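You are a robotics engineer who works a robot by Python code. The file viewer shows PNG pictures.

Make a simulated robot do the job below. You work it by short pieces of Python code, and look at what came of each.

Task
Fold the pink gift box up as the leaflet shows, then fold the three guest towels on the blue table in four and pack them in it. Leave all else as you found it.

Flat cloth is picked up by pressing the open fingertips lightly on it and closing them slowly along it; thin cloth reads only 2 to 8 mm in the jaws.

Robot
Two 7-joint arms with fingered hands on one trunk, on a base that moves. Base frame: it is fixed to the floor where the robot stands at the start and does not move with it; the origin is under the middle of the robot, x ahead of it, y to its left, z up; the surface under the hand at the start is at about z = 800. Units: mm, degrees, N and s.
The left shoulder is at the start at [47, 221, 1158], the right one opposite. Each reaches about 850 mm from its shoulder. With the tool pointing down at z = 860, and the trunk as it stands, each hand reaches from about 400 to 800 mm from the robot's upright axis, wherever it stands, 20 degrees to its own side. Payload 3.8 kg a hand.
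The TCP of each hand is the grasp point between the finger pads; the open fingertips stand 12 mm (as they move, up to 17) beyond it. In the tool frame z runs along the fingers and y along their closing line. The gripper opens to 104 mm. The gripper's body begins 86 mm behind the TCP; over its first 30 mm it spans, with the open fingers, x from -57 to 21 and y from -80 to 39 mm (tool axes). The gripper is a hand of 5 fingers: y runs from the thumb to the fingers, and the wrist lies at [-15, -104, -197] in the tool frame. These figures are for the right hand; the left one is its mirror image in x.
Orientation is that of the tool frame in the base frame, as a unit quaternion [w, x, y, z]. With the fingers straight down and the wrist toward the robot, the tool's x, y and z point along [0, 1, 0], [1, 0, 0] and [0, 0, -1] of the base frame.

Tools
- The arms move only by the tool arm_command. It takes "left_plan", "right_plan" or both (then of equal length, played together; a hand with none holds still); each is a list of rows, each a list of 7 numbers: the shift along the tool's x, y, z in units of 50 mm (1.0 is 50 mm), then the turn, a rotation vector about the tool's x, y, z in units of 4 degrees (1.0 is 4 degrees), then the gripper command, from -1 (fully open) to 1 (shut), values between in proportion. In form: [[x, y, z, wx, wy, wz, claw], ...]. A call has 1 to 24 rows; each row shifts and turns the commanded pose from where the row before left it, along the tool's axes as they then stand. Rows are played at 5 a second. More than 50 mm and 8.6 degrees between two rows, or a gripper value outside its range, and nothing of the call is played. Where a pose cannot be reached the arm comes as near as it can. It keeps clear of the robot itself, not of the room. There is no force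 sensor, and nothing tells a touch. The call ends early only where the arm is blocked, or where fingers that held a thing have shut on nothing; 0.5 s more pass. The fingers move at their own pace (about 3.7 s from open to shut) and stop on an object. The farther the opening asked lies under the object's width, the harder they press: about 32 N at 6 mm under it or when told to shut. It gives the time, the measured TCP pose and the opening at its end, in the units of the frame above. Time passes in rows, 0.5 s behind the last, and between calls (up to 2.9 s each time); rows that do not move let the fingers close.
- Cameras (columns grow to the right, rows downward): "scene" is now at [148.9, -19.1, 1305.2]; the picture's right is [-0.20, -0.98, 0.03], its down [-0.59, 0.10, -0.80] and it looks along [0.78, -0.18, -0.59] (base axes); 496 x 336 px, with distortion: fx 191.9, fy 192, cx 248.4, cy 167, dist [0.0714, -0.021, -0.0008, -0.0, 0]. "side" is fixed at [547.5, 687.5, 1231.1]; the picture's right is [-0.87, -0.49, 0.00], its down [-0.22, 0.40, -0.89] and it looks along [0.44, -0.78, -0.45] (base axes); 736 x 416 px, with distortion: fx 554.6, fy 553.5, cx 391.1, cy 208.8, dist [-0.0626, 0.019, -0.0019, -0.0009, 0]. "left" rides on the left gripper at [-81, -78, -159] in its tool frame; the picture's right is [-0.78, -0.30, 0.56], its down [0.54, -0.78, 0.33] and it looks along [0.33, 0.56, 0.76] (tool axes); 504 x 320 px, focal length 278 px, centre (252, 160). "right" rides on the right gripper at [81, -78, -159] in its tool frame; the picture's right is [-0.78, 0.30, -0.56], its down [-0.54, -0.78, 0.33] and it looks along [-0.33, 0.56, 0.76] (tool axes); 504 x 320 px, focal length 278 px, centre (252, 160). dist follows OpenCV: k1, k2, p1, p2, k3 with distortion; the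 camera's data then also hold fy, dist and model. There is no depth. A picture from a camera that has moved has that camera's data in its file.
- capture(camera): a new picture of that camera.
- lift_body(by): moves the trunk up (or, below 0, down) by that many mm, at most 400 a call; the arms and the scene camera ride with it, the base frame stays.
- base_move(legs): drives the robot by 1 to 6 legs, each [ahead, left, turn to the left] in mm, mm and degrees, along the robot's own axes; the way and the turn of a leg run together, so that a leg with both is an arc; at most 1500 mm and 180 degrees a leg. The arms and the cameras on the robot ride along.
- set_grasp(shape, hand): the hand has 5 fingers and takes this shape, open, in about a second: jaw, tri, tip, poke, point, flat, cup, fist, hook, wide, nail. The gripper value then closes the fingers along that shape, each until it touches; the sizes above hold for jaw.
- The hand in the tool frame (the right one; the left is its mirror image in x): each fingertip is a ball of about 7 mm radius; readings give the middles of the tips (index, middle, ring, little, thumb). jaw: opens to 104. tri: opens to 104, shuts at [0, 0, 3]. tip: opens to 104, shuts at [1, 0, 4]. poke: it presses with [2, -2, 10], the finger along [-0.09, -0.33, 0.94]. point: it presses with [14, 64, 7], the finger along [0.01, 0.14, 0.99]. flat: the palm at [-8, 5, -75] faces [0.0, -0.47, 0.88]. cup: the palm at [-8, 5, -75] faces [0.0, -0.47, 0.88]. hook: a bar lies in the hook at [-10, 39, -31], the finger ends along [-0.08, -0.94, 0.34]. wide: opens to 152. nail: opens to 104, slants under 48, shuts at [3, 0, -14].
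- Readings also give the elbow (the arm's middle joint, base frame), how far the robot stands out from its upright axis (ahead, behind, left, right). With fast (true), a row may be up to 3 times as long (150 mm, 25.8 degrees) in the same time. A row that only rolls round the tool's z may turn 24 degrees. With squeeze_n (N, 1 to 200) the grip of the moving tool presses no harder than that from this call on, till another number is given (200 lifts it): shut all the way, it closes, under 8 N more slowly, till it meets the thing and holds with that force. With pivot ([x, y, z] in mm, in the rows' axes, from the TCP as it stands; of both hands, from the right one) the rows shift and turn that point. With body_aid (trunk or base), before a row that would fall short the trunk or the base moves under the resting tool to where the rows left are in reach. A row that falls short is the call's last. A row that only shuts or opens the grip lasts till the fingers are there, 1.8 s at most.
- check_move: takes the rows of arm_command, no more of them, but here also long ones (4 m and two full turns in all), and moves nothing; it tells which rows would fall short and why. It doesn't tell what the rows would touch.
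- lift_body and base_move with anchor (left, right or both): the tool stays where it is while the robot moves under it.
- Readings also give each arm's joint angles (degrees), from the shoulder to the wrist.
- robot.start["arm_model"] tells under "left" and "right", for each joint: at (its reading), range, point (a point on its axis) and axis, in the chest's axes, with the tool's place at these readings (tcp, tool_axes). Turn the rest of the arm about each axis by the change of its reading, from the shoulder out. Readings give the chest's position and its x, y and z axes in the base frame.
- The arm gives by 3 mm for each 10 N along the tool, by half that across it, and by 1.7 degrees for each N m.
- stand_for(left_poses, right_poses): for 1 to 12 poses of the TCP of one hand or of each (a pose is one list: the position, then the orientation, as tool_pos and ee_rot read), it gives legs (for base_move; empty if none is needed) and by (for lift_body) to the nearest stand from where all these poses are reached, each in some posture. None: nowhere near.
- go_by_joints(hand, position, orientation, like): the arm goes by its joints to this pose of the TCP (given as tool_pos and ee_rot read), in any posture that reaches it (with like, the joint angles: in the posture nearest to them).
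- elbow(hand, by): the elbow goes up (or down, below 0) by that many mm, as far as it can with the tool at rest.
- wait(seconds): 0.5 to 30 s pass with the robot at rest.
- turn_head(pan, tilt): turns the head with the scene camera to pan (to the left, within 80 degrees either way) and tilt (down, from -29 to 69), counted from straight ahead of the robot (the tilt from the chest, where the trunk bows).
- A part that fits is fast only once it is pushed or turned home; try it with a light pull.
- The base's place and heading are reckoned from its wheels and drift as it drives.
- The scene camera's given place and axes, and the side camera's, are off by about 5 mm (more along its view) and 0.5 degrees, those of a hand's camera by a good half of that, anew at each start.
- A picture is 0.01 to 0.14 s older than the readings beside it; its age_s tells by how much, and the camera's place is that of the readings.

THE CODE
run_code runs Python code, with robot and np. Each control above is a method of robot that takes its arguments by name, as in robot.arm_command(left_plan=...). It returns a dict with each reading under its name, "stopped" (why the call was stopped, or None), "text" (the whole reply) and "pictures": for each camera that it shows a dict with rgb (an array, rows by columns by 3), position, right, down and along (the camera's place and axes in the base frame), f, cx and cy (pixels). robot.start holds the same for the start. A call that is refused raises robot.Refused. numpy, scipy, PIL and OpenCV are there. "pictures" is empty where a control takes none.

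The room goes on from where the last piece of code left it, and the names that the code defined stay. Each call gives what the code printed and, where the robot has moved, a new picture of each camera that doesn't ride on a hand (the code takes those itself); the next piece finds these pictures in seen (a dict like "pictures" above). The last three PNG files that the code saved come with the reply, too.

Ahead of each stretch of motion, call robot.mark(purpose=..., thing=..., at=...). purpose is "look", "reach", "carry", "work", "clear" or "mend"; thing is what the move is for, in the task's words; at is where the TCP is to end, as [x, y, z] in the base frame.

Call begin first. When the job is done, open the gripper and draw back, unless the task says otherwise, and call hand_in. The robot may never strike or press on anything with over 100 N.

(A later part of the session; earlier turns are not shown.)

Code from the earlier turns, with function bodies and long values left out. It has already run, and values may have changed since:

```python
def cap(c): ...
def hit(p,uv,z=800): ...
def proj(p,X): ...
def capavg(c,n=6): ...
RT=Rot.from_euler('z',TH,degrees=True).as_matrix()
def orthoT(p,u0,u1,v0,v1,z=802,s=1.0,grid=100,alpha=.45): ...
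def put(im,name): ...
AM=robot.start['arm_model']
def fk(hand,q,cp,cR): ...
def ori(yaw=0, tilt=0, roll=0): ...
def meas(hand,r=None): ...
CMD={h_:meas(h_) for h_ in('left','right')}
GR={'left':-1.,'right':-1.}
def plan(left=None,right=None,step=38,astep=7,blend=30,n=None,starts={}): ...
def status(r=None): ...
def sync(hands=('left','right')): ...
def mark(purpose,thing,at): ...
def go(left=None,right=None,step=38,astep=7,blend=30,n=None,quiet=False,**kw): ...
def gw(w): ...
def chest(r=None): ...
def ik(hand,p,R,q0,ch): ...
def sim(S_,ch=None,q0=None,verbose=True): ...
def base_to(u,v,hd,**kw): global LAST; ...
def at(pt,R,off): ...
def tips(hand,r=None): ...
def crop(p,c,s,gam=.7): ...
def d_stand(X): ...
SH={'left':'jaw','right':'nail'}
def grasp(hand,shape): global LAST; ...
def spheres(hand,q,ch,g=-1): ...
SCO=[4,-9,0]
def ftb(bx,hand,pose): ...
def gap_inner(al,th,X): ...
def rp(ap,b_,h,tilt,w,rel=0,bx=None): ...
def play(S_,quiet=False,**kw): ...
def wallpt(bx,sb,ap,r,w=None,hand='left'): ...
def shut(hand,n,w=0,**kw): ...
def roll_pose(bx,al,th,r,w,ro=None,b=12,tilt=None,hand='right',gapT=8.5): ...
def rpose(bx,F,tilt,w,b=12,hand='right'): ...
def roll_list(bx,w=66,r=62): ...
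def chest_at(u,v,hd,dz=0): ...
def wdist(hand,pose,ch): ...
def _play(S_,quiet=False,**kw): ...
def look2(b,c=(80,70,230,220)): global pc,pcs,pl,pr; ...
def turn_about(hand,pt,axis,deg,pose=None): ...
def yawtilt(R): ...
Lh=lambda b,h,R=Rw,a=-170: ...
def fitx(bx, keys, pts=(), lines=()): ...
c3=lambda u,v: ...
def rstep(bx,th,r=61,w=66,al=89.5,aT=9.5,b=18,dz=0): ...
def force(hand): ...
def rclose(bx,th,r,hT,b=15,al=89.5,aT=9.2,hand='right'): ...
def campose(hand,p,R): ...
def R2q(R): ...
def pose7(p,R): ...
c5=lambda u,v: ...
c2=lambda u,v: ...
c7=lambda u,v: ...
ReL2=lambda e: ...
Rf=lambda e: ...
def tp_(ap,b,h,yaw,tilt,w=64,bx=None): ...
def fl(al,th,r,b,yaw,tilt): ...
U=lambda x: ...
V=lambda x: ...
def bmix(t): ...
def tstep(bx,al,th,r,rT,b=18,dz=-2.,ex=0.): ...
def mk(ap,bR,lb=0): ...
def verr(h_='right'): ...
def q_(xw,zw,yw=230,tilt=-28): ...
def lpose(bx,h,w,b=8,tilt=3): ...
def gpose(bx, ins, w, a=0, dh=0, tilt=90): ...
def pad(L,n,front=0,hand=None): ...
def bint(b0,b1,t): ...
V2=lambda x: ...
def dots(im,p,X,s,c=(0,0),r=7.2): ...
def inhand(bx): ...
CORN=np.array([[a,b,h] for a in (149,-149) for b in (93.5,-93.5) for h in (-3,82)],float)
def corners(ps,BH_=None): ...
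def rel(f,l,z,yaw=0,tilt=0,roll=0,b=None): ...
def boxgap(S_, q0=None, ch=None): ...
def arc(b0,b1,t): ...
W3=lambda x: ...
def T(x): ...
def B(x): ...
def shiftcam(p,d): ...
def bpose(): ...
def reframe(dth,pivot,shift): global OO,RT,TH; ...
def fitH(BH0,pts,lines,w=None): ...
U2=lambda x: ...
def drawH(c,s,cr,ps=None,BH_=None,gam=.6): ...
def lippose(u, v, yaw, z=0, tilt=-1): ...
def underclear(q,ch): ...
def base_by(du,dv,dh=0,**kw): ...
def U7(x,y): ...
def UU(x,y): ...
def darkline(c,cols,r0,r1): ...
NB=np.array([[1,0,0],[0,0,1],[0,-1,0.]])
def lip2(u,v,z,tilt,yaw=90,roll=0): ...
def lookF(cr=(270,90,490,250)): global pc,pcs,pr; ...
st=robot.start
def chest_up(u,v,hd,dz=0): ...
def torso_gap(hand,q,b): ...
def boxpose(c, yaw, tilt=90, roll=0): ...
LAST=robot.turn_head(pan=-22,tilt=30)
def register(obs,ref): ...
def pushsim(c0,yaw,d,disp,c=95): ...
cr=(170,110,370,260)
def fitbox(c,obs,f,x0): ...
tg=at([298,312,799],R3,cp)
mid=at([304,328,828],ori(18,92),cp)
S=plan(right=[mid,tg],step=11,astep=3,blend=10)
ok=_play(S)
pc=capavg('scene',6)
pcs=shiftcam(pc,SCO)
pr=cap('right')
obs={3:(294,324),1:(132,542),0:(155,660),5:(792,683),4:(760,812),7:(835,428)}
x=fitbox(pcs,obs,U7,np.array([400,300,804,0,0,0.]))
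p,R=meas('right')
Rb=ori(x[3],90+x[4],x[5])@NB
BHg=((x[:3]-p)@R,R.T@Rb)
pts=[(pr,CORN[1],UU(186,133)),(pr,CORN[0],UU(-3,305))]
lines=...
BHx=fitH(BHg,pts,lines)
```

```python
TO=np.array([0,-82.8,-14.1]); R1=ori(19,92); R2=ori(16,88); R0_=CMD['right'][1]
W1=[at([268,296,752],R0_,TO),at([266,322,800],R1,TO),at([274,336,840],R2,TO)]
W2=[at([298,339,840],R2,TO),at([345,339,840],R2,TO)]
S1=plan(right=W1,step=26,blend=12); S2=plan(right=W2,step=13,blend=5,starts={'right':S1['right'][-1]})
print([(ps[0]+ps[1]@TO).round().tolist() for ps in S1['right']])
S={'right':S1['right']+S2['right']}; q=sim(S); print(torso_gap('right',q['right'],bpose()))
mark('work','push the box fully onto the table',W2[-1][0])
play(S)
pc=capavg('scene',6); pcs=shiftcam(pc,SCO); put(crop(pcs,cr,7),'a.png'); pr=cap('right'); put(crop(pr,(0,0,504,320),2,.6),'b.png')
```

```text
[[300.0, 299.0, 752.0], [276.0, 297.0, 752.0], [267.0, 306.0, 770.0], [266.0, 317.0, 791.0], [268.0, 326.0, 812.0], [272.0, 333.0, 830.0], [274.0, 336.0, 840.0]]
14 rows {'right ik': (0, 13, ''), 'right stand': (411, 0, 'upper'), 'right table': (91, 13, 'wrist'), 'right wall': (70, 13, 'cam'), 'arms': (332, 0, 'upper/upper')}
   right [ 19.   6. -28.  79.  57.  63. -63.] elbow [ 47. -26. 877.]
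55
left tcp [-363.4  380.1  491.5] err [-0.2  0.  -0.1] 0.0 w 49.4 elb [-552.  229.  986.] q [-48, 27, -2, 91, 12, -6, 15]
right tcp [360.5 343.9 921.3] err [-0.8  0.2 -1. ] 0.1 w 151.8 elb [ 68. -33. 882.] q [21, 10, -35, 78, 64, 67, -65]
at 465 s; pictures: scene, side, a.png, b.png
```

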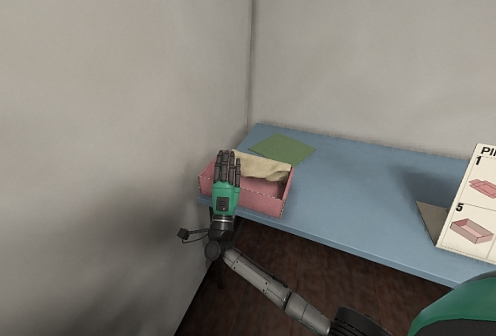

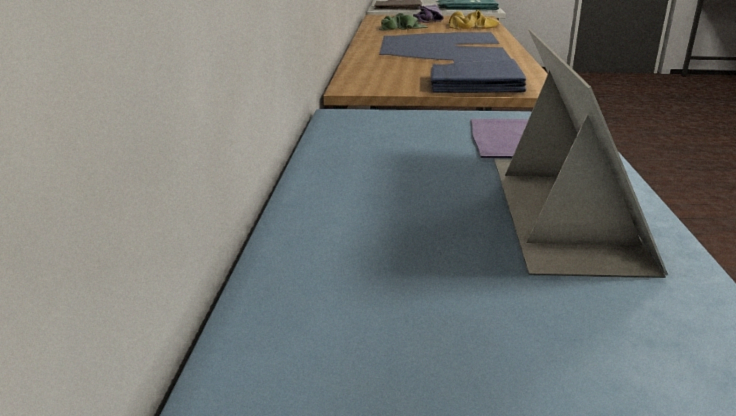

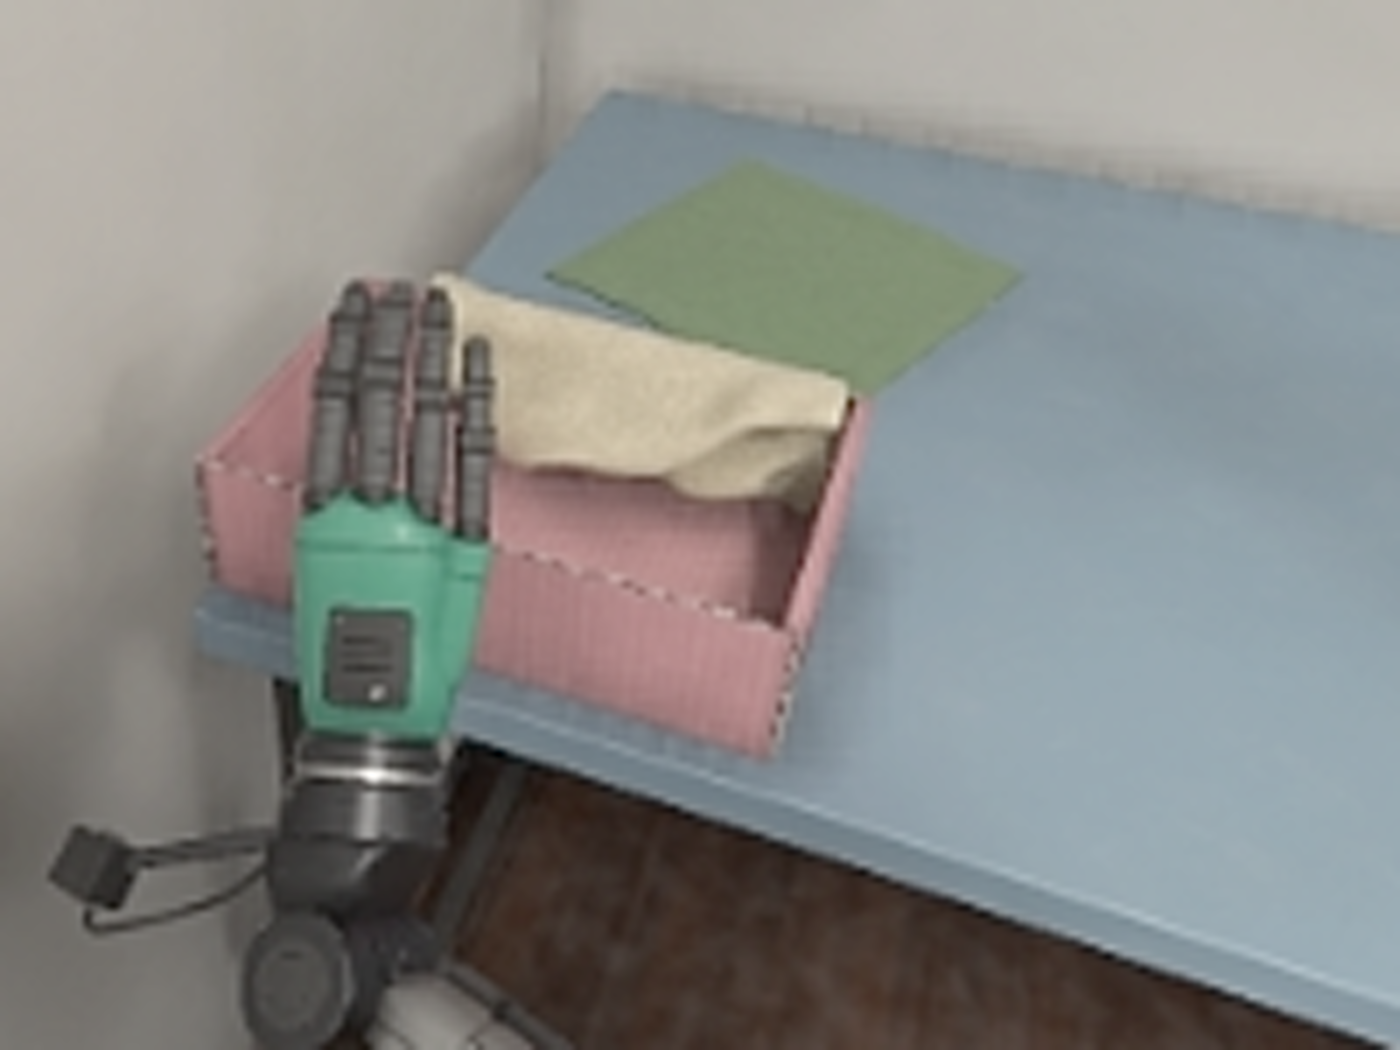

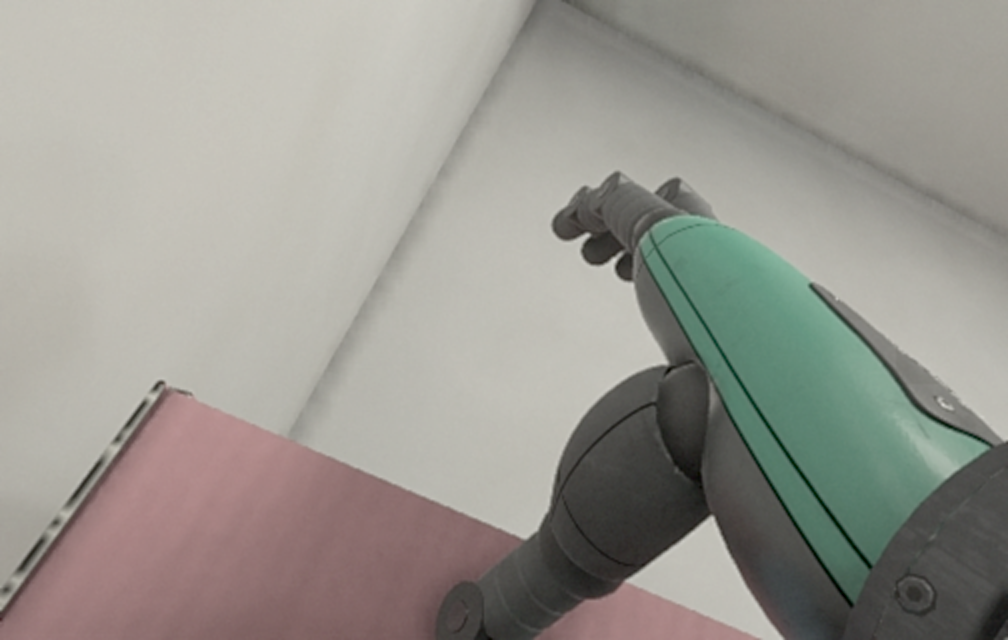

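```python
obs={1:(197,459),0:(214,583),5:(797,631),4:(768,761),7:(873,398),3:(352,282)}
xb=fitbox(pcs,obs,U7,np.array([440,300,800,0,0,0.]))
print(AM['right']['at'],AM['left']['at'],st['left_tool_pos'],st['right_tool_pos'])
p,R=CMD['right'][:2]
W=[(p+[-45,-15,12],R),rel(560,-130,985,5,55),rel(540,-190,1010,35,12)]
S=plan(right=W,step=36,astep=7)
q=np.array(LAST['right_joint angles'],float)
for ps in S['right']:
    q,e=ik('right',ps[0],ps[1],q,chest()); X,nm=spheres('right',q,chest(),-1.4)
    d=np.linalg.norm(np.maximum(0,np.abs(X[:,:3]-[448,296,843])-[94,149,43]),axis=1)-X[:,3]
    print(ps[0].round(),q.round(),round(e,1),'box',round(d.min()),'vmax',round((X[:,1]+X[:,3]).max()))
```

```text
[ 4.525e+02  2.981e+02  7.980e+02  3.000e-01 -7.000e-01  1.000e-01] [-0.5  0.1 -0.6  0.6  0.3  0.   0.3 -0.2 -1.1 -0.   1.7 -0.6]
[[358. 447. 797.]
 [359. 446. 882.]
 [545. 448. 794.]
 [546. 447. 879.]
 [360. 149. 796.]
 [361. 148. 881.]
 [547. 150. 793.]
 [548. 149. 878.]]
[66.95, 50.4, -46.87, 125.13, 50.4, -97.57, 56.26] [26.45, 44.19, -10.03, 135.43, 37.36, -101.1, 36.9] [443.4, 226.6, 965.5] [483.8, -158.9, 1015.6]
[342. 337. 927.] [ 18.  10. -35.  83.  64.  67. -68.] 0.0 box 4 vmax 394
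[321. 332. 939.] [ 13.  12. -34.  94.  68.  60. -74.] 0.0 box 30 vmax 374
[314. 332. 948.] [  9.  14. -32. 103.  75.  52. -79.] 0.1 box 41 vmax 355
[311. 333. 956.] [  6.  14. -29. 110.  84.  43. -87.] 0.1 box 49 vmax 359
[309. 334. 963.] [  4.  14. -25. 116.  97.  35. -99.] 0.3 box 56 vmax 364
[307. 334. 971.] [   4.   15.  -22.  121.  118.   32. -115.] 0.0 box 63 vmax 369
[307. 333. 977.] [   7.   23.  -23.  125.  138.   36. -126.] 0.0 box 69 vmax 373
[307. 330. 983.] [  12.   31.  -23.  127.  155.   41. -131.] 0.1 box 75 vmax 376
[309. 325. 988.] [  44.   61.  -55.  129.  163.   51. -101.] 0.3 box 79 vmax 377
[311. 320. 992.] [ 133.   55. -146.  129.  163.   51.  -60.] 20.2 box 88 vmax 382
[314. 313. 996.] [ 139.   58. -146.  129.  163.   40.  -65.] 66.7 box 114 vmax 393
[317. 305. 999.] [ 149.   59. -146.  130.  163.   31.  -70.] 147.3 box 174 vmax 404
[ 320.  298. 1002.] [ 162.   63. -146.  135.  163.   27.  -79.] 265.8 box 269 vmax 392
[ 323.  290. 1006.] [ 169.   50. -146.  131.  163.    8.  -53.] 278.3 box 296 vmax 418
[ 326.  283. 1009.] [ 148.   60. -146.  115.   90.  -22.   20.] 0.1 box 105 vmax 359
[ 328.  280. 1010.] [ 148.   59. -146.  113.  101.  -24.    9.] 0.0 box 108 vmax 356
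at 465 s; pictures: none, as the robot has not moved
```

```python
BOXC=np.array([453,298,843.])
def clear_all(h,q,ch,g=-1):
    X,nm=spheres(h,q,ch,g); P=X[:,:3]
    dbox=np.linalg.norm(np.maximum(0,np.abs(P-BOXC)-[94,149,43]),axis=1)-X[:,3]
    dt=np.linalg.norm(np.c_[np.maximum(0,338-P[:,0]),np.maximum(0,np.abs(P[:,2]-765)-37)],axis=1)-X[:,3]
    return dict(box=round(dbox.min()),table=round(dt.min()),wall=round(508-(P[:,1]+X[:,3]).max()),stand=round((d_stand(P)-X[:,3]).min()))
b1=(-200,-20,10); ch1=chest_up(*b1)
w1=(np.array([292,308,988.]),ori(22,80))
q=np.array(LAST['right_joint angles'],float)
for ps in plan(right=[(p+[-35,-12,10],R),w1])['right']: q,e=ik('right',ps[0],ps[1],q,chest())
print(q.round(),e); qa=q
tr=rel(530,-130,1010,45,0,b=b1); qb,e=ik('right',tr[0],tr[1],[45,45,-35,115,45,-85,45],ch1); print(tr[0],qb.round(),e)
for t in np.linspace(0,1,9):
    qq=qa+(qb-qa)*t; print(fk('right',qq,*ch1)[0].round(),clear_all('right',qq,ch1))
print('left')
WL=[rel(230,350,620,0,25,b=b1),rel(400,330,820,-10,35,b=b1),rel(470,300,960,-20,20,b=b1),rel(510,270,1010,-25,0,b=b1)]
q=np.array(LAST['left_joint angles'],float)
for ps in plan(left=WL,starts={'left':(*rel(95,340,490,0,-8,b=b1),GR['left'])},step=45,astep=8)['left']:
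    q,e=ik('left',ps[0],ps[1],q,ch1); print(ps[0].round(),q.round(),round(e,1),clear_all('left',q,ch1,0))
```

```text
[  5.  13. -31. 113.  76.  52. -87.] 0.11152855336185052
[ 344.52237219  -55.99147373 1010.        ] [ 61.  41. -36. 106.  68. -85.   1.] 0.035061598528286206
[351. -74. 987.] {'box': 186, 'table': 119, 'wall': 445, 'stand': 247}
[ 369.   -3. 1026.] {'box': 168, 'table': 157, 'wall': 440, 'stand': 302}
[ 368.   56. 1046.] {'box': 136, 'table': 170, 'wall': 427, 'stand': 316}
[ 358.   96. 1047.] {'box': 118, 'table': 180, 'wall': 379, 'stand': 303}
[ 348.  112. 1034.] {'box': 109, 'table': 172, 'wall': 354, 'stand': 294}
[ 343.  101. 1015.] {'box': 116, 'table': 161, 'wall': 355, 'stand': 288}
[ 343.   66. 1001.] {'box': 137, 'table': 159, 'wall': 382, 'stand': 286}
[346.  12. 998.] {'box': 141, 'table': 171, 'wall': 433, 'stand': 290}
[ 344.  -56. 1010.] {'box': 187, 'table': 196, 'wall': 504, 'stand': 269}
left
[-148.  336.  508.] [-49.  26.   1.  94.  11.  -4.  15.] 0.0 {'box': 511, 'table': 467, 'wall': 111, 'stand': 816}
[-118.  343.  537.] [-51.  25.   4.  98.  11.   1.  14.] 0.0 {'box': 479, 'table': 431, 'wall': 106, 'stand': 810}
[-88. 351. 567.] [-52.  23.   6. 101.  10.   6.  14.] 0.0 {'box': 443, 'table': 399, 'wall': 100, 'stand': 803}
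[-59. 358. 596.] [-53.  22.   8. 103.  10.  11.  14.] 0.0 {'box': 409, 'table': 368, 'wall': 95, 'stand': 796}
[-29. 364. 626.] [-52.  22.  10. 106.  11.  14.  14.] 0.0 {'box': 376, 'table': 339, 'wall': 89, 'stand': 784}
[ -2. 367. 658.] [-53.  25.  11. 111.  11.  11.  15.] 0.0 {'box': 342, 'table': 306, 'wall': 88, 'stand': 767}
[ 26. 368. 691.] [-53.  27.  13. 116.  12.   7.  16.] 0.0 {'box': 309, 'table': 274, 'wall': 85, 'stand': 750}
[ 54. 370. 723.] [-52.  31.  15. 120.  14.   4.  18.] 0.0 {'box': 274, 'table': 246, 'wall': 83, 'stand': 734}
[ 81. 371. 755.] [-51.  34.  17. 124.  15.   0.  20.] 0.0 {'box': 242, 'table': 219, 'wall': 81, 'stand': 719}
[109. 373. 787.] [-49.  38.  19. 126.  17.  -3.  22.] 0.0 {'box': 213, 'table': 192, 'wall': 77, 'stand': 707}
[135. 373. 821.] [-48.  44.  22. 129.  20.  -7.  24.] 0.0 {'box': 186, 'table': 169, 'wall': 68, 'stand': 697}
[156. 370. 857.] [-48.  53.  28. 132.  26. -14.  28.] 0.2 {'box': 164, 'table': 158, 'wall': 31, 'stand': 687}
[176. 365. 895.] [-52.  64.  38. 134.  36. -21.  30.] 0.0 {'box': 144, 'table': 158, 'wall': -4, 'stand': 679}
[196. 361. 932.] [-56.  73.  50. 133.  52. -27.  25.] 0.3 {'box': 133, 'table': 169, 'wall': -25, 'stand': 673}
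[217. 353. 965.] [-56.  82.  58. 129.  68. -36.  20.] 0.2 {'box': 130, 'table': 182, 'wall': -40, 'stand': 663}
[234. 345. 986.] [-55.  92.  62. 123.  78. -45.  17.] 0.1 {'box': 128, 'table': 190, 'wall': -46, 'stand': 652}
[ 248.  338. 1002.] [-54. 100.  65. 117.  86. -52.  15.] 0.1 {'box': 129, 'table': 197, 'wall': -44, 'stand': 642}
[ 255.  334. 1010.] [-53. 105.  66. 113.  90. -55.  14.] 0.0 {'box': 130, 'table': 202, 'wall': -41, 'stand': 637}
at 465 s; pictures: none, as the robot has not moved
```

```python
ql=np.array(LAST['left_joint angles'],float)
b1=(-230,-30,10); ch1=chest_up(*b1); b2=(50,-30,14); ch2=chest_up(*b2)
for tgt in [(540,230,1010,-25,10),(520,200,1000,-25,20)]:
    tl=rel(*tgt,b=b1); qb,e=ik('left',tl[0],tl[1],[45,30,-20,110,40,-85,35],ch1); print(tl[0].round(),qb.round(),round(e,1),clear_all('left',qb,ch2,0),fk('left',qb,*ch2)[0].round())
    for t in np.linspace(0,1,9):
        qq=ql+(qb-ql)*t; print('  ',fk('left',qq,*ch1)[0].round(),clear_all('left',qq,ch1,0))
for h,ps in (('left',([560,390,900.],ori(-10,0))),('left',([640,330,1000.],ori(-20,-25))),('right',([560,170,900.],ori(30,0))),('right',([690,110,1000.],ori(85,0)))):
    q,e=ik(h,np.array(ps[0]),ps[1],[45,30,-20,110,40,-85,35],ch2); print(h,ps[0],q.round(),round(e,1),clear_all(h,q,ch2,0))
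```

```text
[ 262.  290. 1010.] [ 39.  45. -12. 115.  56. -81.   6.] 0.0 {'box': 108, 'table': 192, 'wall': 27, 'stand': 562} [ 518.  324. 1010.]
   [-198.  321.  492.] {'box': 558, 'table': 514, 'wall': 124, 'stand': 835}
   [-86. 332. 511.] {'box': 453, 'table': 406, 'wall': 111, 'stand': 768}
   [ 16. 337. 552.] {'box': 347, 'table': 300, 'wall': 104, 'stand': 705}
   [104. 336. 610.] {'box': 246, 'table': 197, 'wall': 103, 'stand': 657}
   [176. 331. 682.] {'box': 152, 'table': 113, 'wall': 93, 'stand': 626}
   [227. 322. 763.] {'box': 84, 'table': 64, 'wall': 77, 'stand': 615}
   [258. 311. 848.] {'box': 54, 'table': 56, 'wall': 61, 'stand': 596}
   [269. 300. 932.] {'box': 64, 'table': 127, 'wall': 47, 'stand': 591}
   [ 262.  290. 1010.] {'box': 132, 'table': 206, 'wall': 34, 'stand': 595}
[ 247.  257. 1000.] [ 26.  47.  -7. 126.  51. -68.  11.] 0.1 {'box': 93, 'table': 177, 'wall': 30, 'stand': 542} [ 506.  290. 1000.]
   [-198.  321.  492.] {'box': 558, 'table': 514, 'wall': 124, 'stand': 835}
   [-88. 331. 518.] {'box': 453, 'table': 407, 'wall': 113, 'stand': 771}
   [ 12. 333. 563.] {'box': 349, 'table': 300, 'wall': 108, 'stand': 711}
   [ 97. 330. 624.] {'box': 250, 'table': 202, 'wall': 110, 'stand': 664}
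   [165. 321. 696.] {'box': 159, 'table': 129, 'wall': 93, 'stand': 633}
   [213. 308. 774.] {'box': 104, 'table': 83, 'wall': 77, 'stand': 607}
   [242. 291. 854.] {'box': 75, 'table': 76, 'wall': 62, 'stand': 583}
   [253. 274. 931.] {'box': 80, 'table': 136, 'wall': 47, 'stand': 572}
   [ 247.  257. 1000.] {'box': 136, 'table': 205, 'wall': 34, 'stand': 570}
left [560, 390, 900.0] [ 43.  41. -20.  90.  54. -75.  -7.] 0.0 {'box': 4, 'table': 86, 'wall': 36, 'stand': 590}
left [640, 330, 1000.0] [ 92.  11. -42.  29.  50. -95. -24.] 0.1 {'box': 133, 'table': 172, 'wall': 111, 'stand': 524}
right [560, 170, 900.0] [ 56.   6. -52.  92.  19. -87.  39.] 0.0 {'box': 4, 'table': 86, 'wall': 285, 'stand': 117}
right [690, 110, 1000.0] [ 83.   5. -38.  44.  67. -84. -45.] 0.1 {'box': 171, 'table': 186, 'wall': 346, 'stand': 137}
at 465 s; pictures: none, as the robot has not moved
```

```python
def byjoints(h,ps,like):
    global LAST
    LAST=robot.go_by_joints(hand=h,position=[float(a) for a in B(ps[0])],orientation=[float(a) for a in R2q(RT@ps[1])],like=[float(a) for a in like]); print(LAST['stopped']); CMD[h]=(np.array(ps[0],float),ps[1]); status()
mark('clear','box',w1[0])
go(right=[(p+[-35,-12,10],R),w1],step=30)
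grasp('right','jaw')
mark('reach','beige towel',[400,0,1000])
base_to(-230,-55,10)
ch=chest()
tr=rel(530,-130,1010,45,0); qb,e=ik('right',tr[0],tr[1],[45,35,-35,115,45,-85,45],ch); print(qb.round(),e)
tl=rel(530,190,1000,-20,15); qc,e=ik('left',tl[0],tl[1],[30,25,-20,115,35,-75,25],ch); print(qc.round(),e)
for h,q1 in (('right',qb),('left',qc)):
    q0_=np.array(LAST[h+'_joint angles'],float); cs=[clear_all(h,q0_+(q1-q0_)*t,ch) for t in np.linspace(0,1,11)]; print(h,{k:min(c[k] for c in cs) for k in cs[0]})
```

```text
left tcp [-363.4  380.1  491.5] err [-0.3  0.  -0.1] 0.0 w 49.4 elb [-552.  229.  986.] q [-48, 28, -2, 91, 12, -6, 15]
right tcp [290.9 308.  987.3] err [-1.1  0.  -0.7] 0.6 w 151.8 elb [  32. -104.  872.] q [6, 16, -34, 113, 78, 55, -88]
leg [-77.5 -95.5] -31.6
base [-230.3  -51.2    0. ] 11.4 None [560.0, 380.0, 420.0, 350.0]
left tcp [-209.2  297.7  491.2] err [0. 0. 0.] 0.0 w 49.4 elb [-449.  262.  986.] q [-48, 27, -2, 91, 12, -7, 15]
right tcp [320.2 -93.3 987. ] err [0. 0. 0.] 0.0 w 99.1 elb [-110. -321.  872.] q [6, 16, -34, 113, 78, 55, -88]
[ 60.  38. -34. 105.  66. -87.   0.] 0.01892491590209737
[ 33.  38. -11. 123.  42. -80.  13.] 0.005505832772058879
right {'box': 129, 'table': 122, 'wall': 374, 'stand': 248}
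left {'box': 42, 'table': 42, 'wall': 84, 'stand': 543}
at 470 s; pictures: scene, side
```

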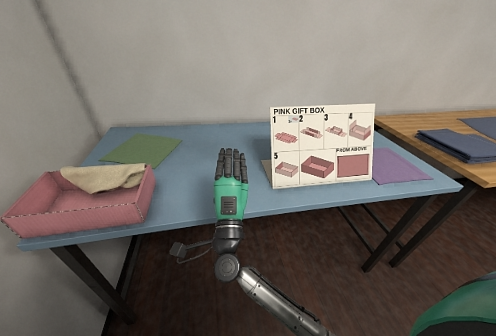

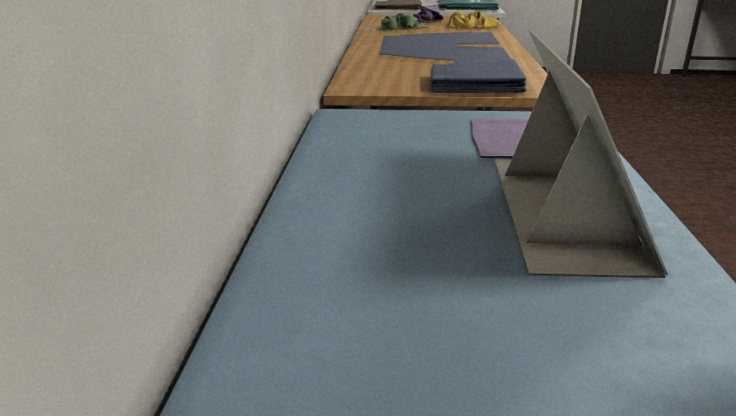

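```python
def byjoints(h,ps,like):
    global LAST
    LAST=robot.go_by_joints(hand=h,position=[float(a) for a in B(ps[0])],orientation=R2q(ps[1]),like=[float(a) for a in like]); print(LAST['stopped']); CMD[h]=(np.array(ps[0],float),ps[1]); status()
pc=capavg('scene',8); pcs=shiftcam(pc,SCO); put(orthoT(pcs,250,1100,-1100,550,800,0.95),'a.png'); put(crop(pcs,(0,120,200,260),7),'b.png')
```

```text
at 470 s; pictures: a.png, b.png
```

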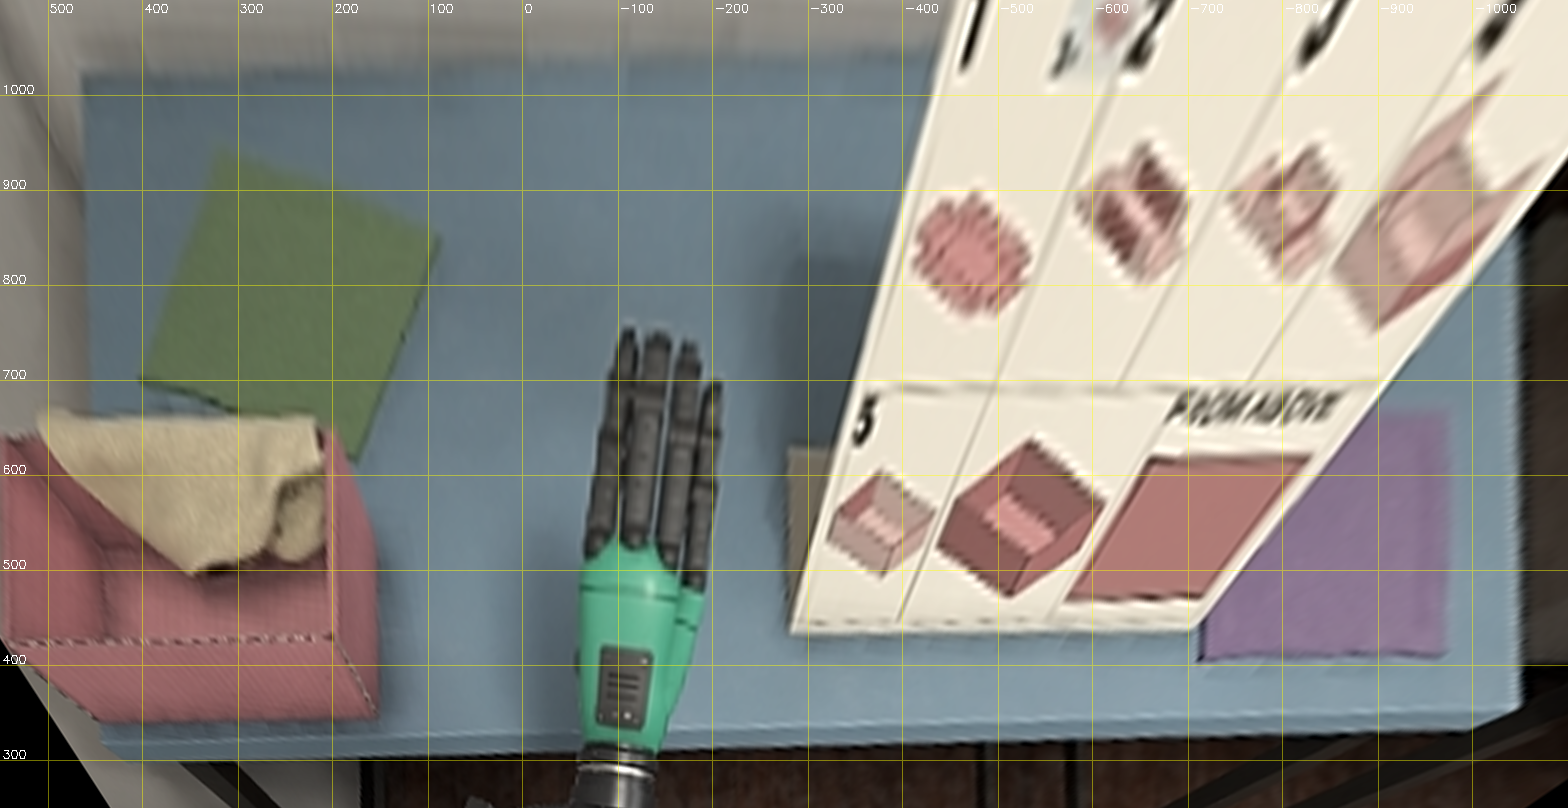

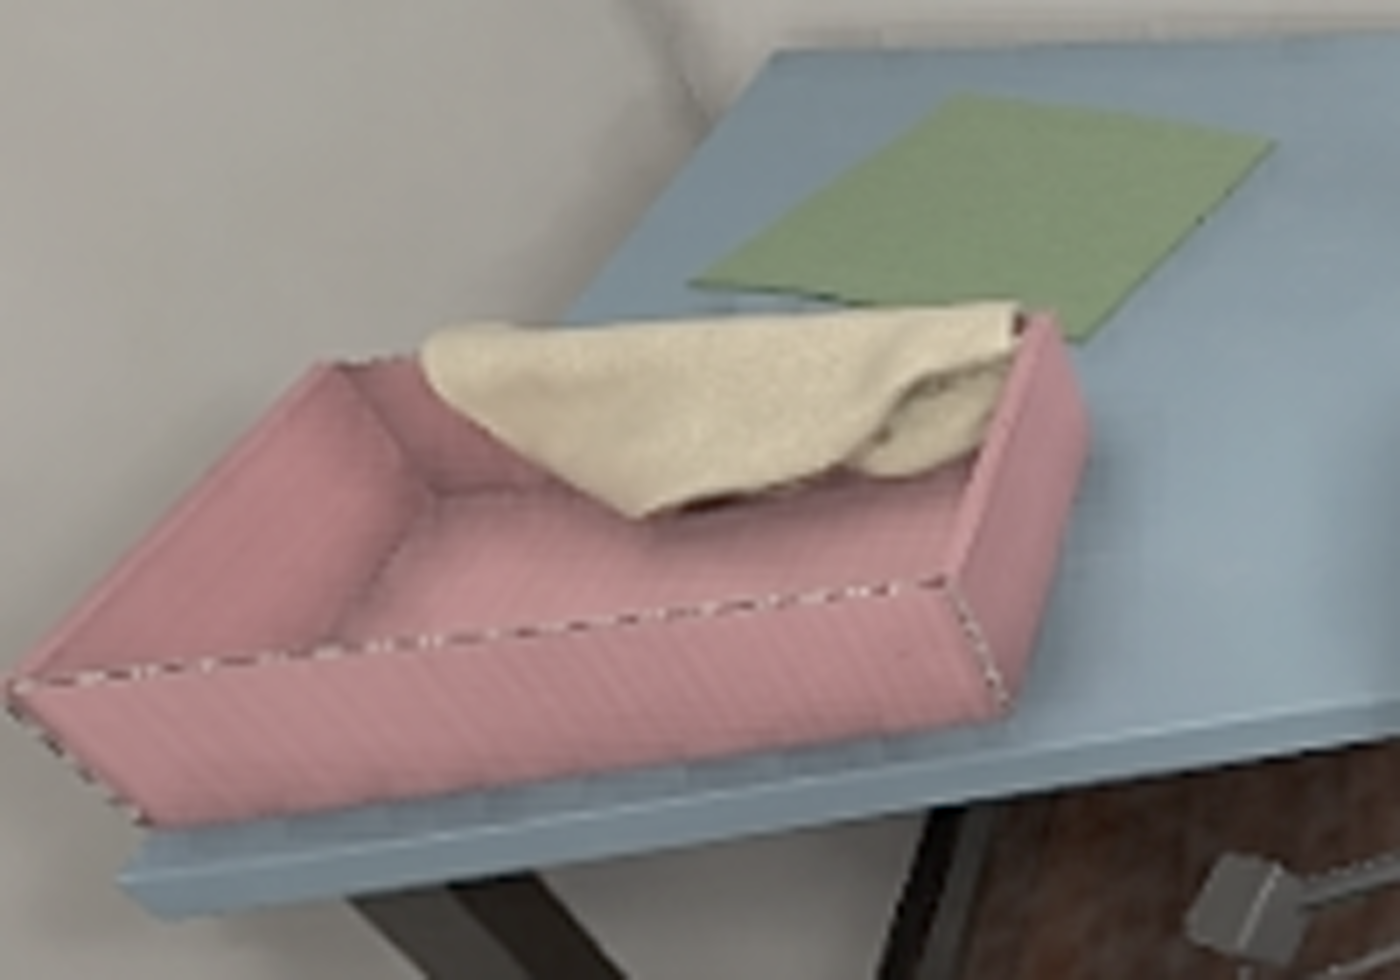

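```python
th,a,sh=register([(320,445),(433,-283),(628,-280),(701,405),(948,318),(853,87),(356,-1050)],[(338,447),(437,-288),(632,-291),(718,392),(966,302),(862,70),(338,-1055)])
reframe(th,a,sh); ch=chest()
tr=rel(530,-130,1010,45,0); qb,e=ik('right',tr[0],tr[1],[45,35,-35,115,45,-85,45],ch); print(qb.round(),e)
tl=rel(505,190,1010,-20,15); qc,e=ik('left',tl[0],tl[1],[30,25,-20,115,35,-75,25],ch); print(qc.round(),e)
okk=True
for h,q1 in (('right',qb),('left',qc)):
    q0_=np.array(LAST[h+'_joint angles'],float); cs=[clear_all(h,q0_+(q1-q0_)*t,ch) for t in np.linspace(0,1,11)]; m={k:min(c[k] for c in cs) for k in cs[0]}; print(h,m); okk&=min(m.values())>33
if okk:
    mark('reach','beige towel',tr[0]); byjoints('right',tr,qb)
```

```text
rot -1.39 shift [ 7.4 -9.3] res [[2.0, -5.0], [-2.0, -0.0], [-2.0, 1.0], [1.0, 1.0], [-2.0, -2.0], [2.0, 2.0], [1.0, 2.0]]
base now [-222.7  -40.3   10.1]
[ 60.  38. -34. 105.  66. -87.   0.] 0.01892491590203101
[ 31.  40.  -8. 128.  44. -83.  15.] 0.009505411342141295
right {'box': 128, 'table': 120, 'wall': 376, 'stand': 242}
left {'box': 44, 'table': 45, 'wall': 70, 'stand': 542}
None
left tcp [-193.   307.6  491.5] err [ 0.1 -0.5  0.3] 0.2 w 49.4 elb [-434.  278.  986.] q [-48, 28, -2, 91, 12, -6, 15]
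right tcp [ 321.9  -76.2 1009.6] err [ 0.  -0.4 -0.4] 0.4 w 99.1 elb [  93. -390. 1042.] q [62, 40, -37, 105, 68, -85, 1]
at 473 s; pictures: scene, side
```

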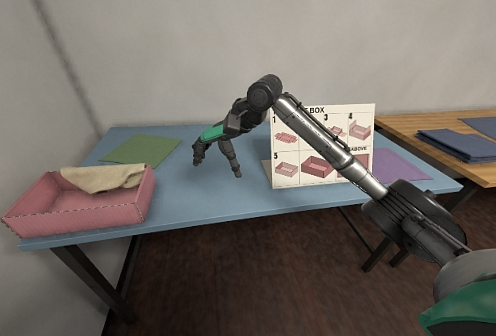

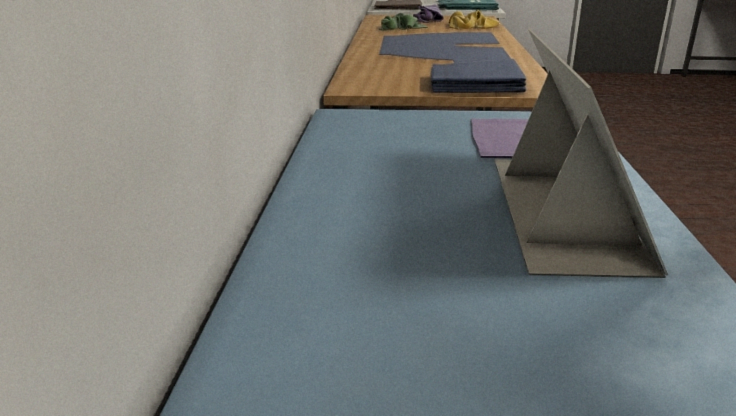

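```python
mark('reach','beige towel',tl[0]); byjoints('left',tl,qc)
b2=(40,-50,15); ch2=chest_at(*b2)
for h in ('left','right'): print(h,clear_all(h,np.array(LAST[h+'_joint angles'],float),ch2),fk(h,np.array(LAST[h+'_joint angles'],float),*ch2)[0].round())
```

```text
None
left tcp [ 240.8  234.3 1010.3] err [-0.6 -0.7  0.3] 0.2 w 49.4 elb [-149.  423. 1007.] q [35, 52, -16, 128, 50, -75, 23]
right tcp [ 322.2  -76.1 1010.2] err [ 0.3 -0.3  0.2] 0.3 w 99.1 elb [  94. -391. 1042.] q [62, 40, -37, 105, 68, -85, 1]
left {'box': 100, 'table': 184, 'wall': 34, 'stand': 512} [ 478.  263. 1011.]
right {'box': 184, 'table': 185, 'wall': 485, 'stand': 109} [ 586.  -39. 1011.]
at 476 s; pictures: scene, side
```

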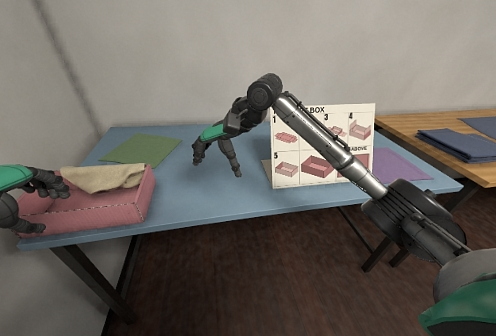

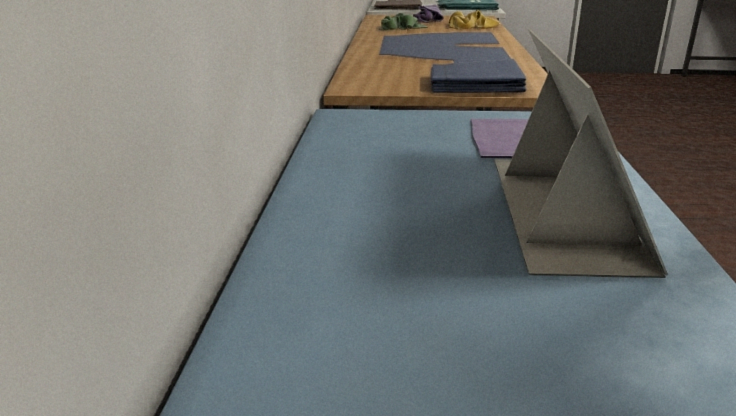

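```python
mark('reach','beige towel',[490,235,1010])
base_to(40,-80,15)
LAST=robot.turn_head(pan=5,tilt=36)
pc=capavg('scene',8); pcs=shiftcam(pc,SCO); pr=cap('right'); pl=cap('left')
put(crop(pcs,(0,0,496,336),3),'a.png'); put(np.vstack([crop(pl,(0,0,504,320),2,.8),crop(pr,(0,0,504,320),2,.8)]),'b.png'); put(orthoT(pcs,250,1100,-500,550,800,1.2),'c.png')
```

```text
leg [247.9 -95.6] 4.9
base [ 35.4 -84.1   0. ] 14.8 None [610.0, 370.0, 530.0, 480.0]
left tcp [ 480.4  230.4 1009.6] err [0. 0. 0.] 0.0 w 49.4 elb [  76.  386. 1007.] q [34, 52, -16, 128, 50, -74, 23]
right tcp [ 586.4  -72.2 1009.5] err [0. 0. 0.] 0.0 w 99.1 elb [ 384. -404. 1042.] q [62, 40, -37, 105, 68, -85, 1]
at 481 s; pictures: scene, side, a.png, b.png, c.png
```

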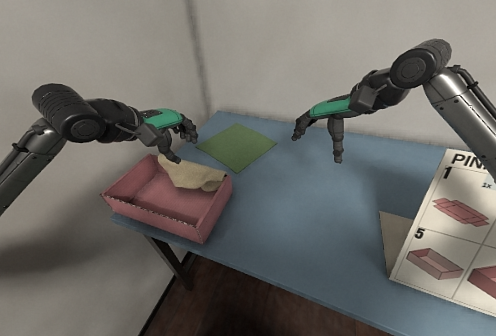

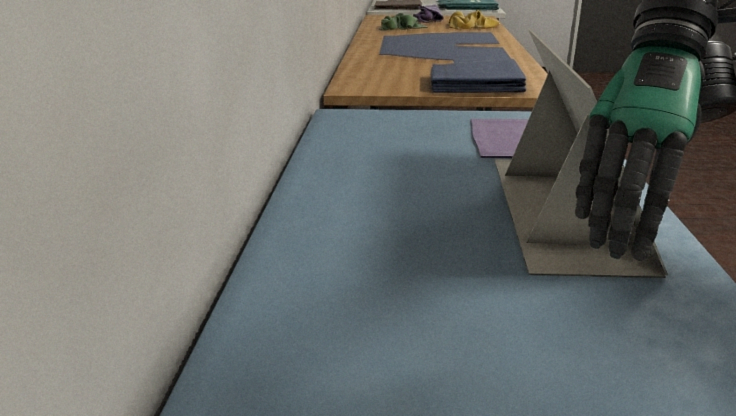

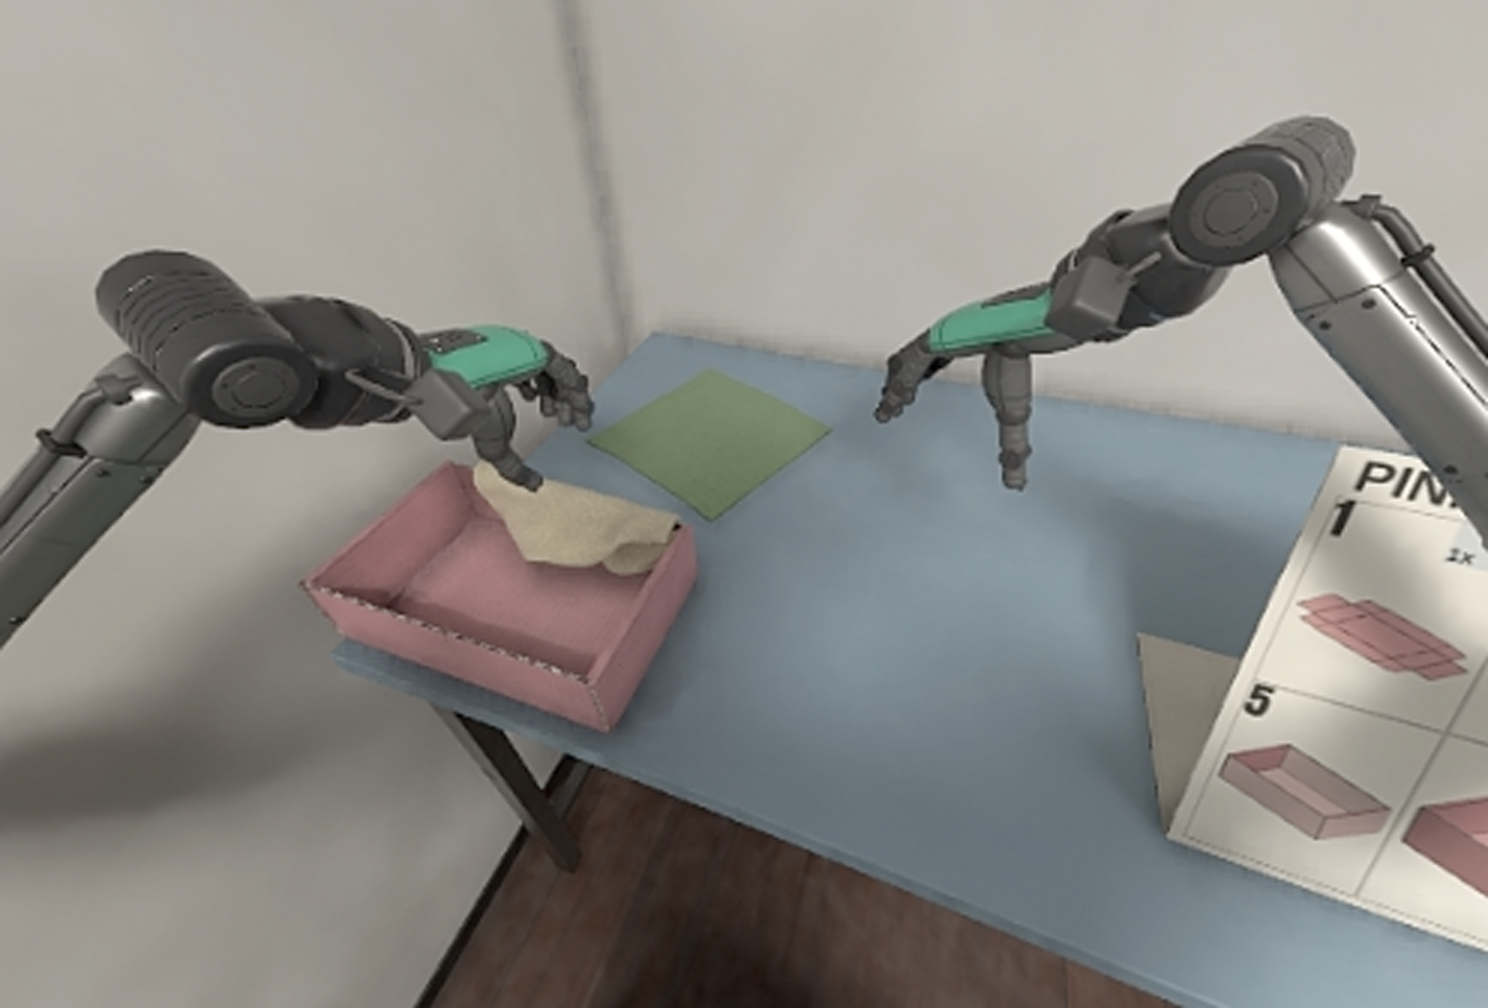

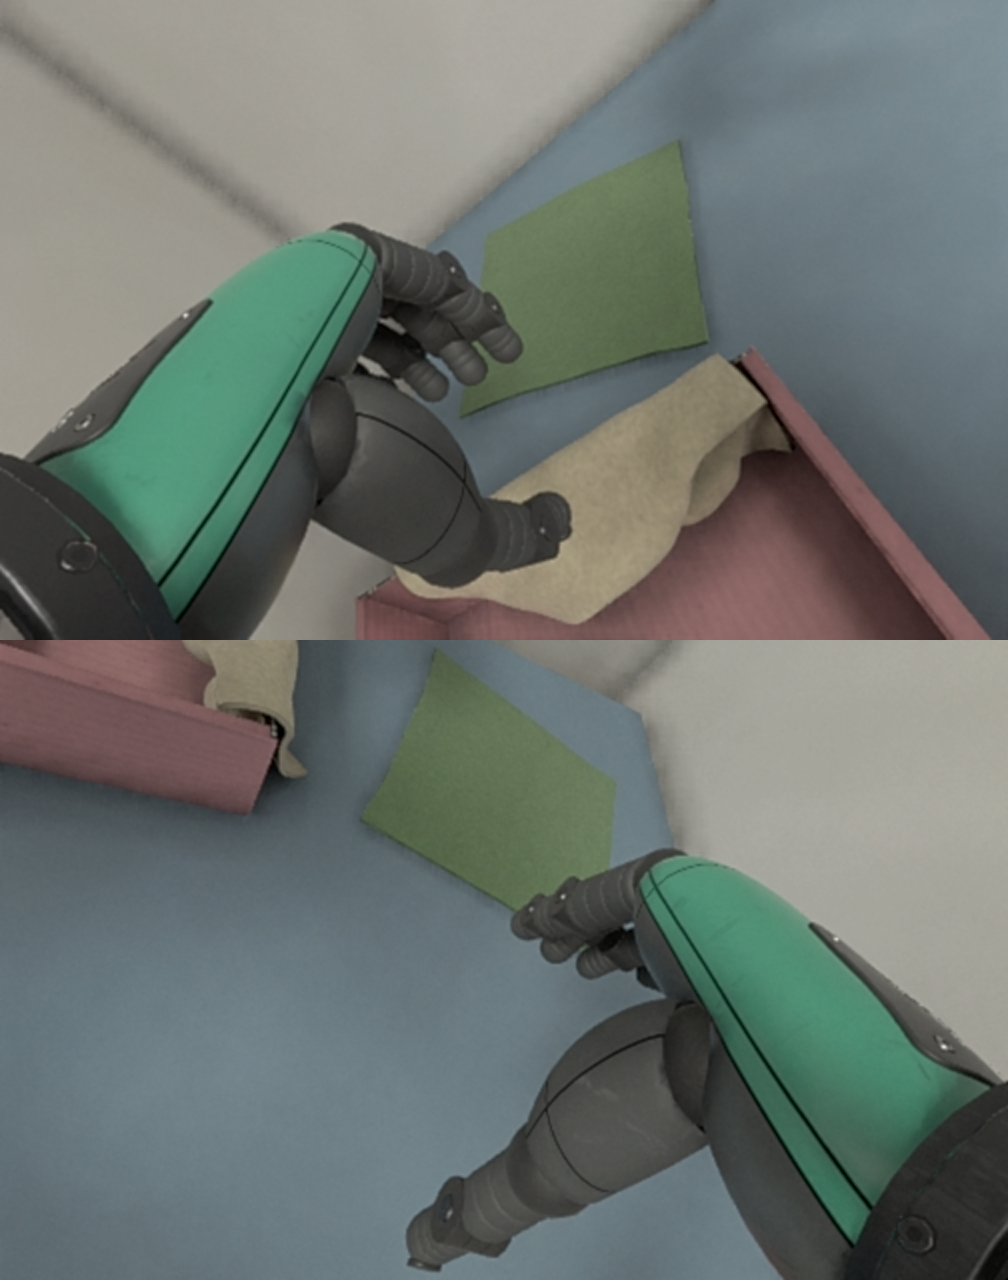

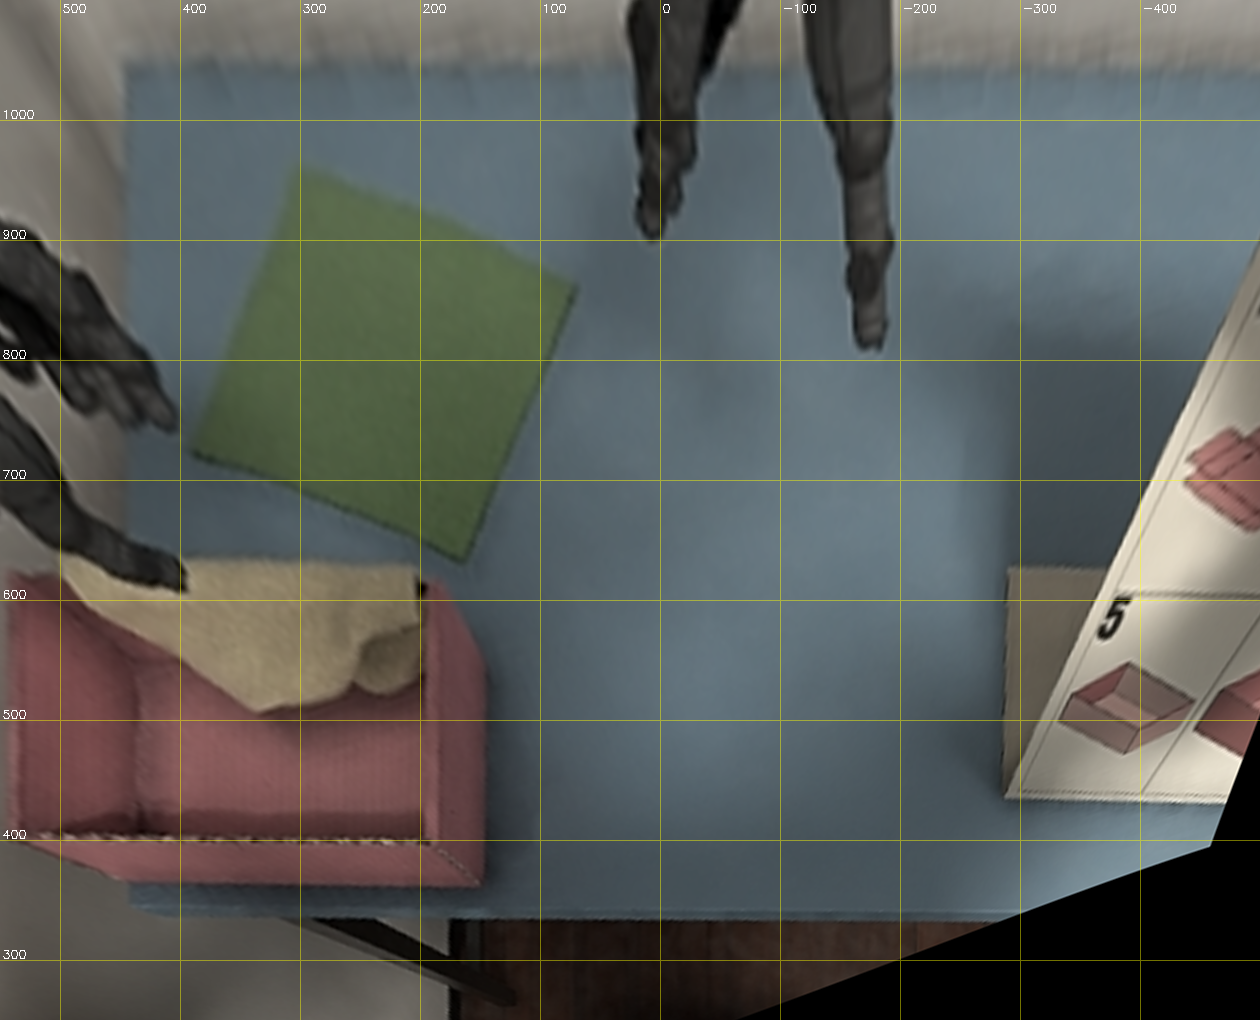

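```python
pr0=capavg('right',4); pl0=capavg('left',4)
tr=(np.array([655,105,965.]),ori(62,0),gw(50)); tl=(np.array([600,350,990.]),ori(-8,-8),gw(50))
S=plan(right=[tr],left=[tl],step=36); q=sim(S)
for h in q: print(h,clear_all(h,q[h],chest(),0))
def camview(h,ps):
    sx=1 if h=='right' else -1; c=dict(pr if h=='right' else pl); p0_,R0=meas(h); Rw0=RT@R0; Rw=RT@ps[1]; M=Rw@Rw0.T
    c['position']=B(ps[0])+M@(np.array(c['position'])-B(p0_))
    for k in ('right','down','along'): c[k]=M@np.array(c[k])
    return c
for h,ps in (('right',tr),('left',tl)):
    c=camview(h,ps); print(h,T(c['position']).round(),proj(c,B([[560,165,830],[560,165,885],[560,410,830],[560,410,885]])).round().tolist())
put(crop(pr0,(60,0,200,100),8,.7),'a.png')
```

```text
7 rows {'left ik': (0, 6, ''), 'left stand': (486, 0, 'cam'), 'left table': (235, 4, 'upper'), 'left wall': (30, 0, 'upper'), 'right ik': (0, 6, ''), 'right stand': (88, 3, 'upper'), 'right table': (184, 0, 'upper'), 'right wall': (316, 6, 'fing'), 'arms': (163, 6, 'cam/cam')}
   left [ 73.  33. -34.  66.  55. -87.  -9.] elbow [ 224.  342. 1076.]
   right [ 76.   8. -49.  62.  57. -73.  -8.] elbow [ 416. -236. 1070.]
left {'box': 101, 'table': 171, 'wall': 84, 'stand': 545}
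right {'box': 133, 'table': 151, 'wall': 353, 'stand': 102}
right [ 547.   75. 1125.] [[79.0, 176.0], [85.0, 156.0], [100.0, -14.0], [107.0, -55.0]]
left [ 534.  279. 1158.] [[510.0, 139.0], [529.0, 118.0], [305.0, 280.0], [285.0, 287.0]]
at 481 s; pictures: a.png
```

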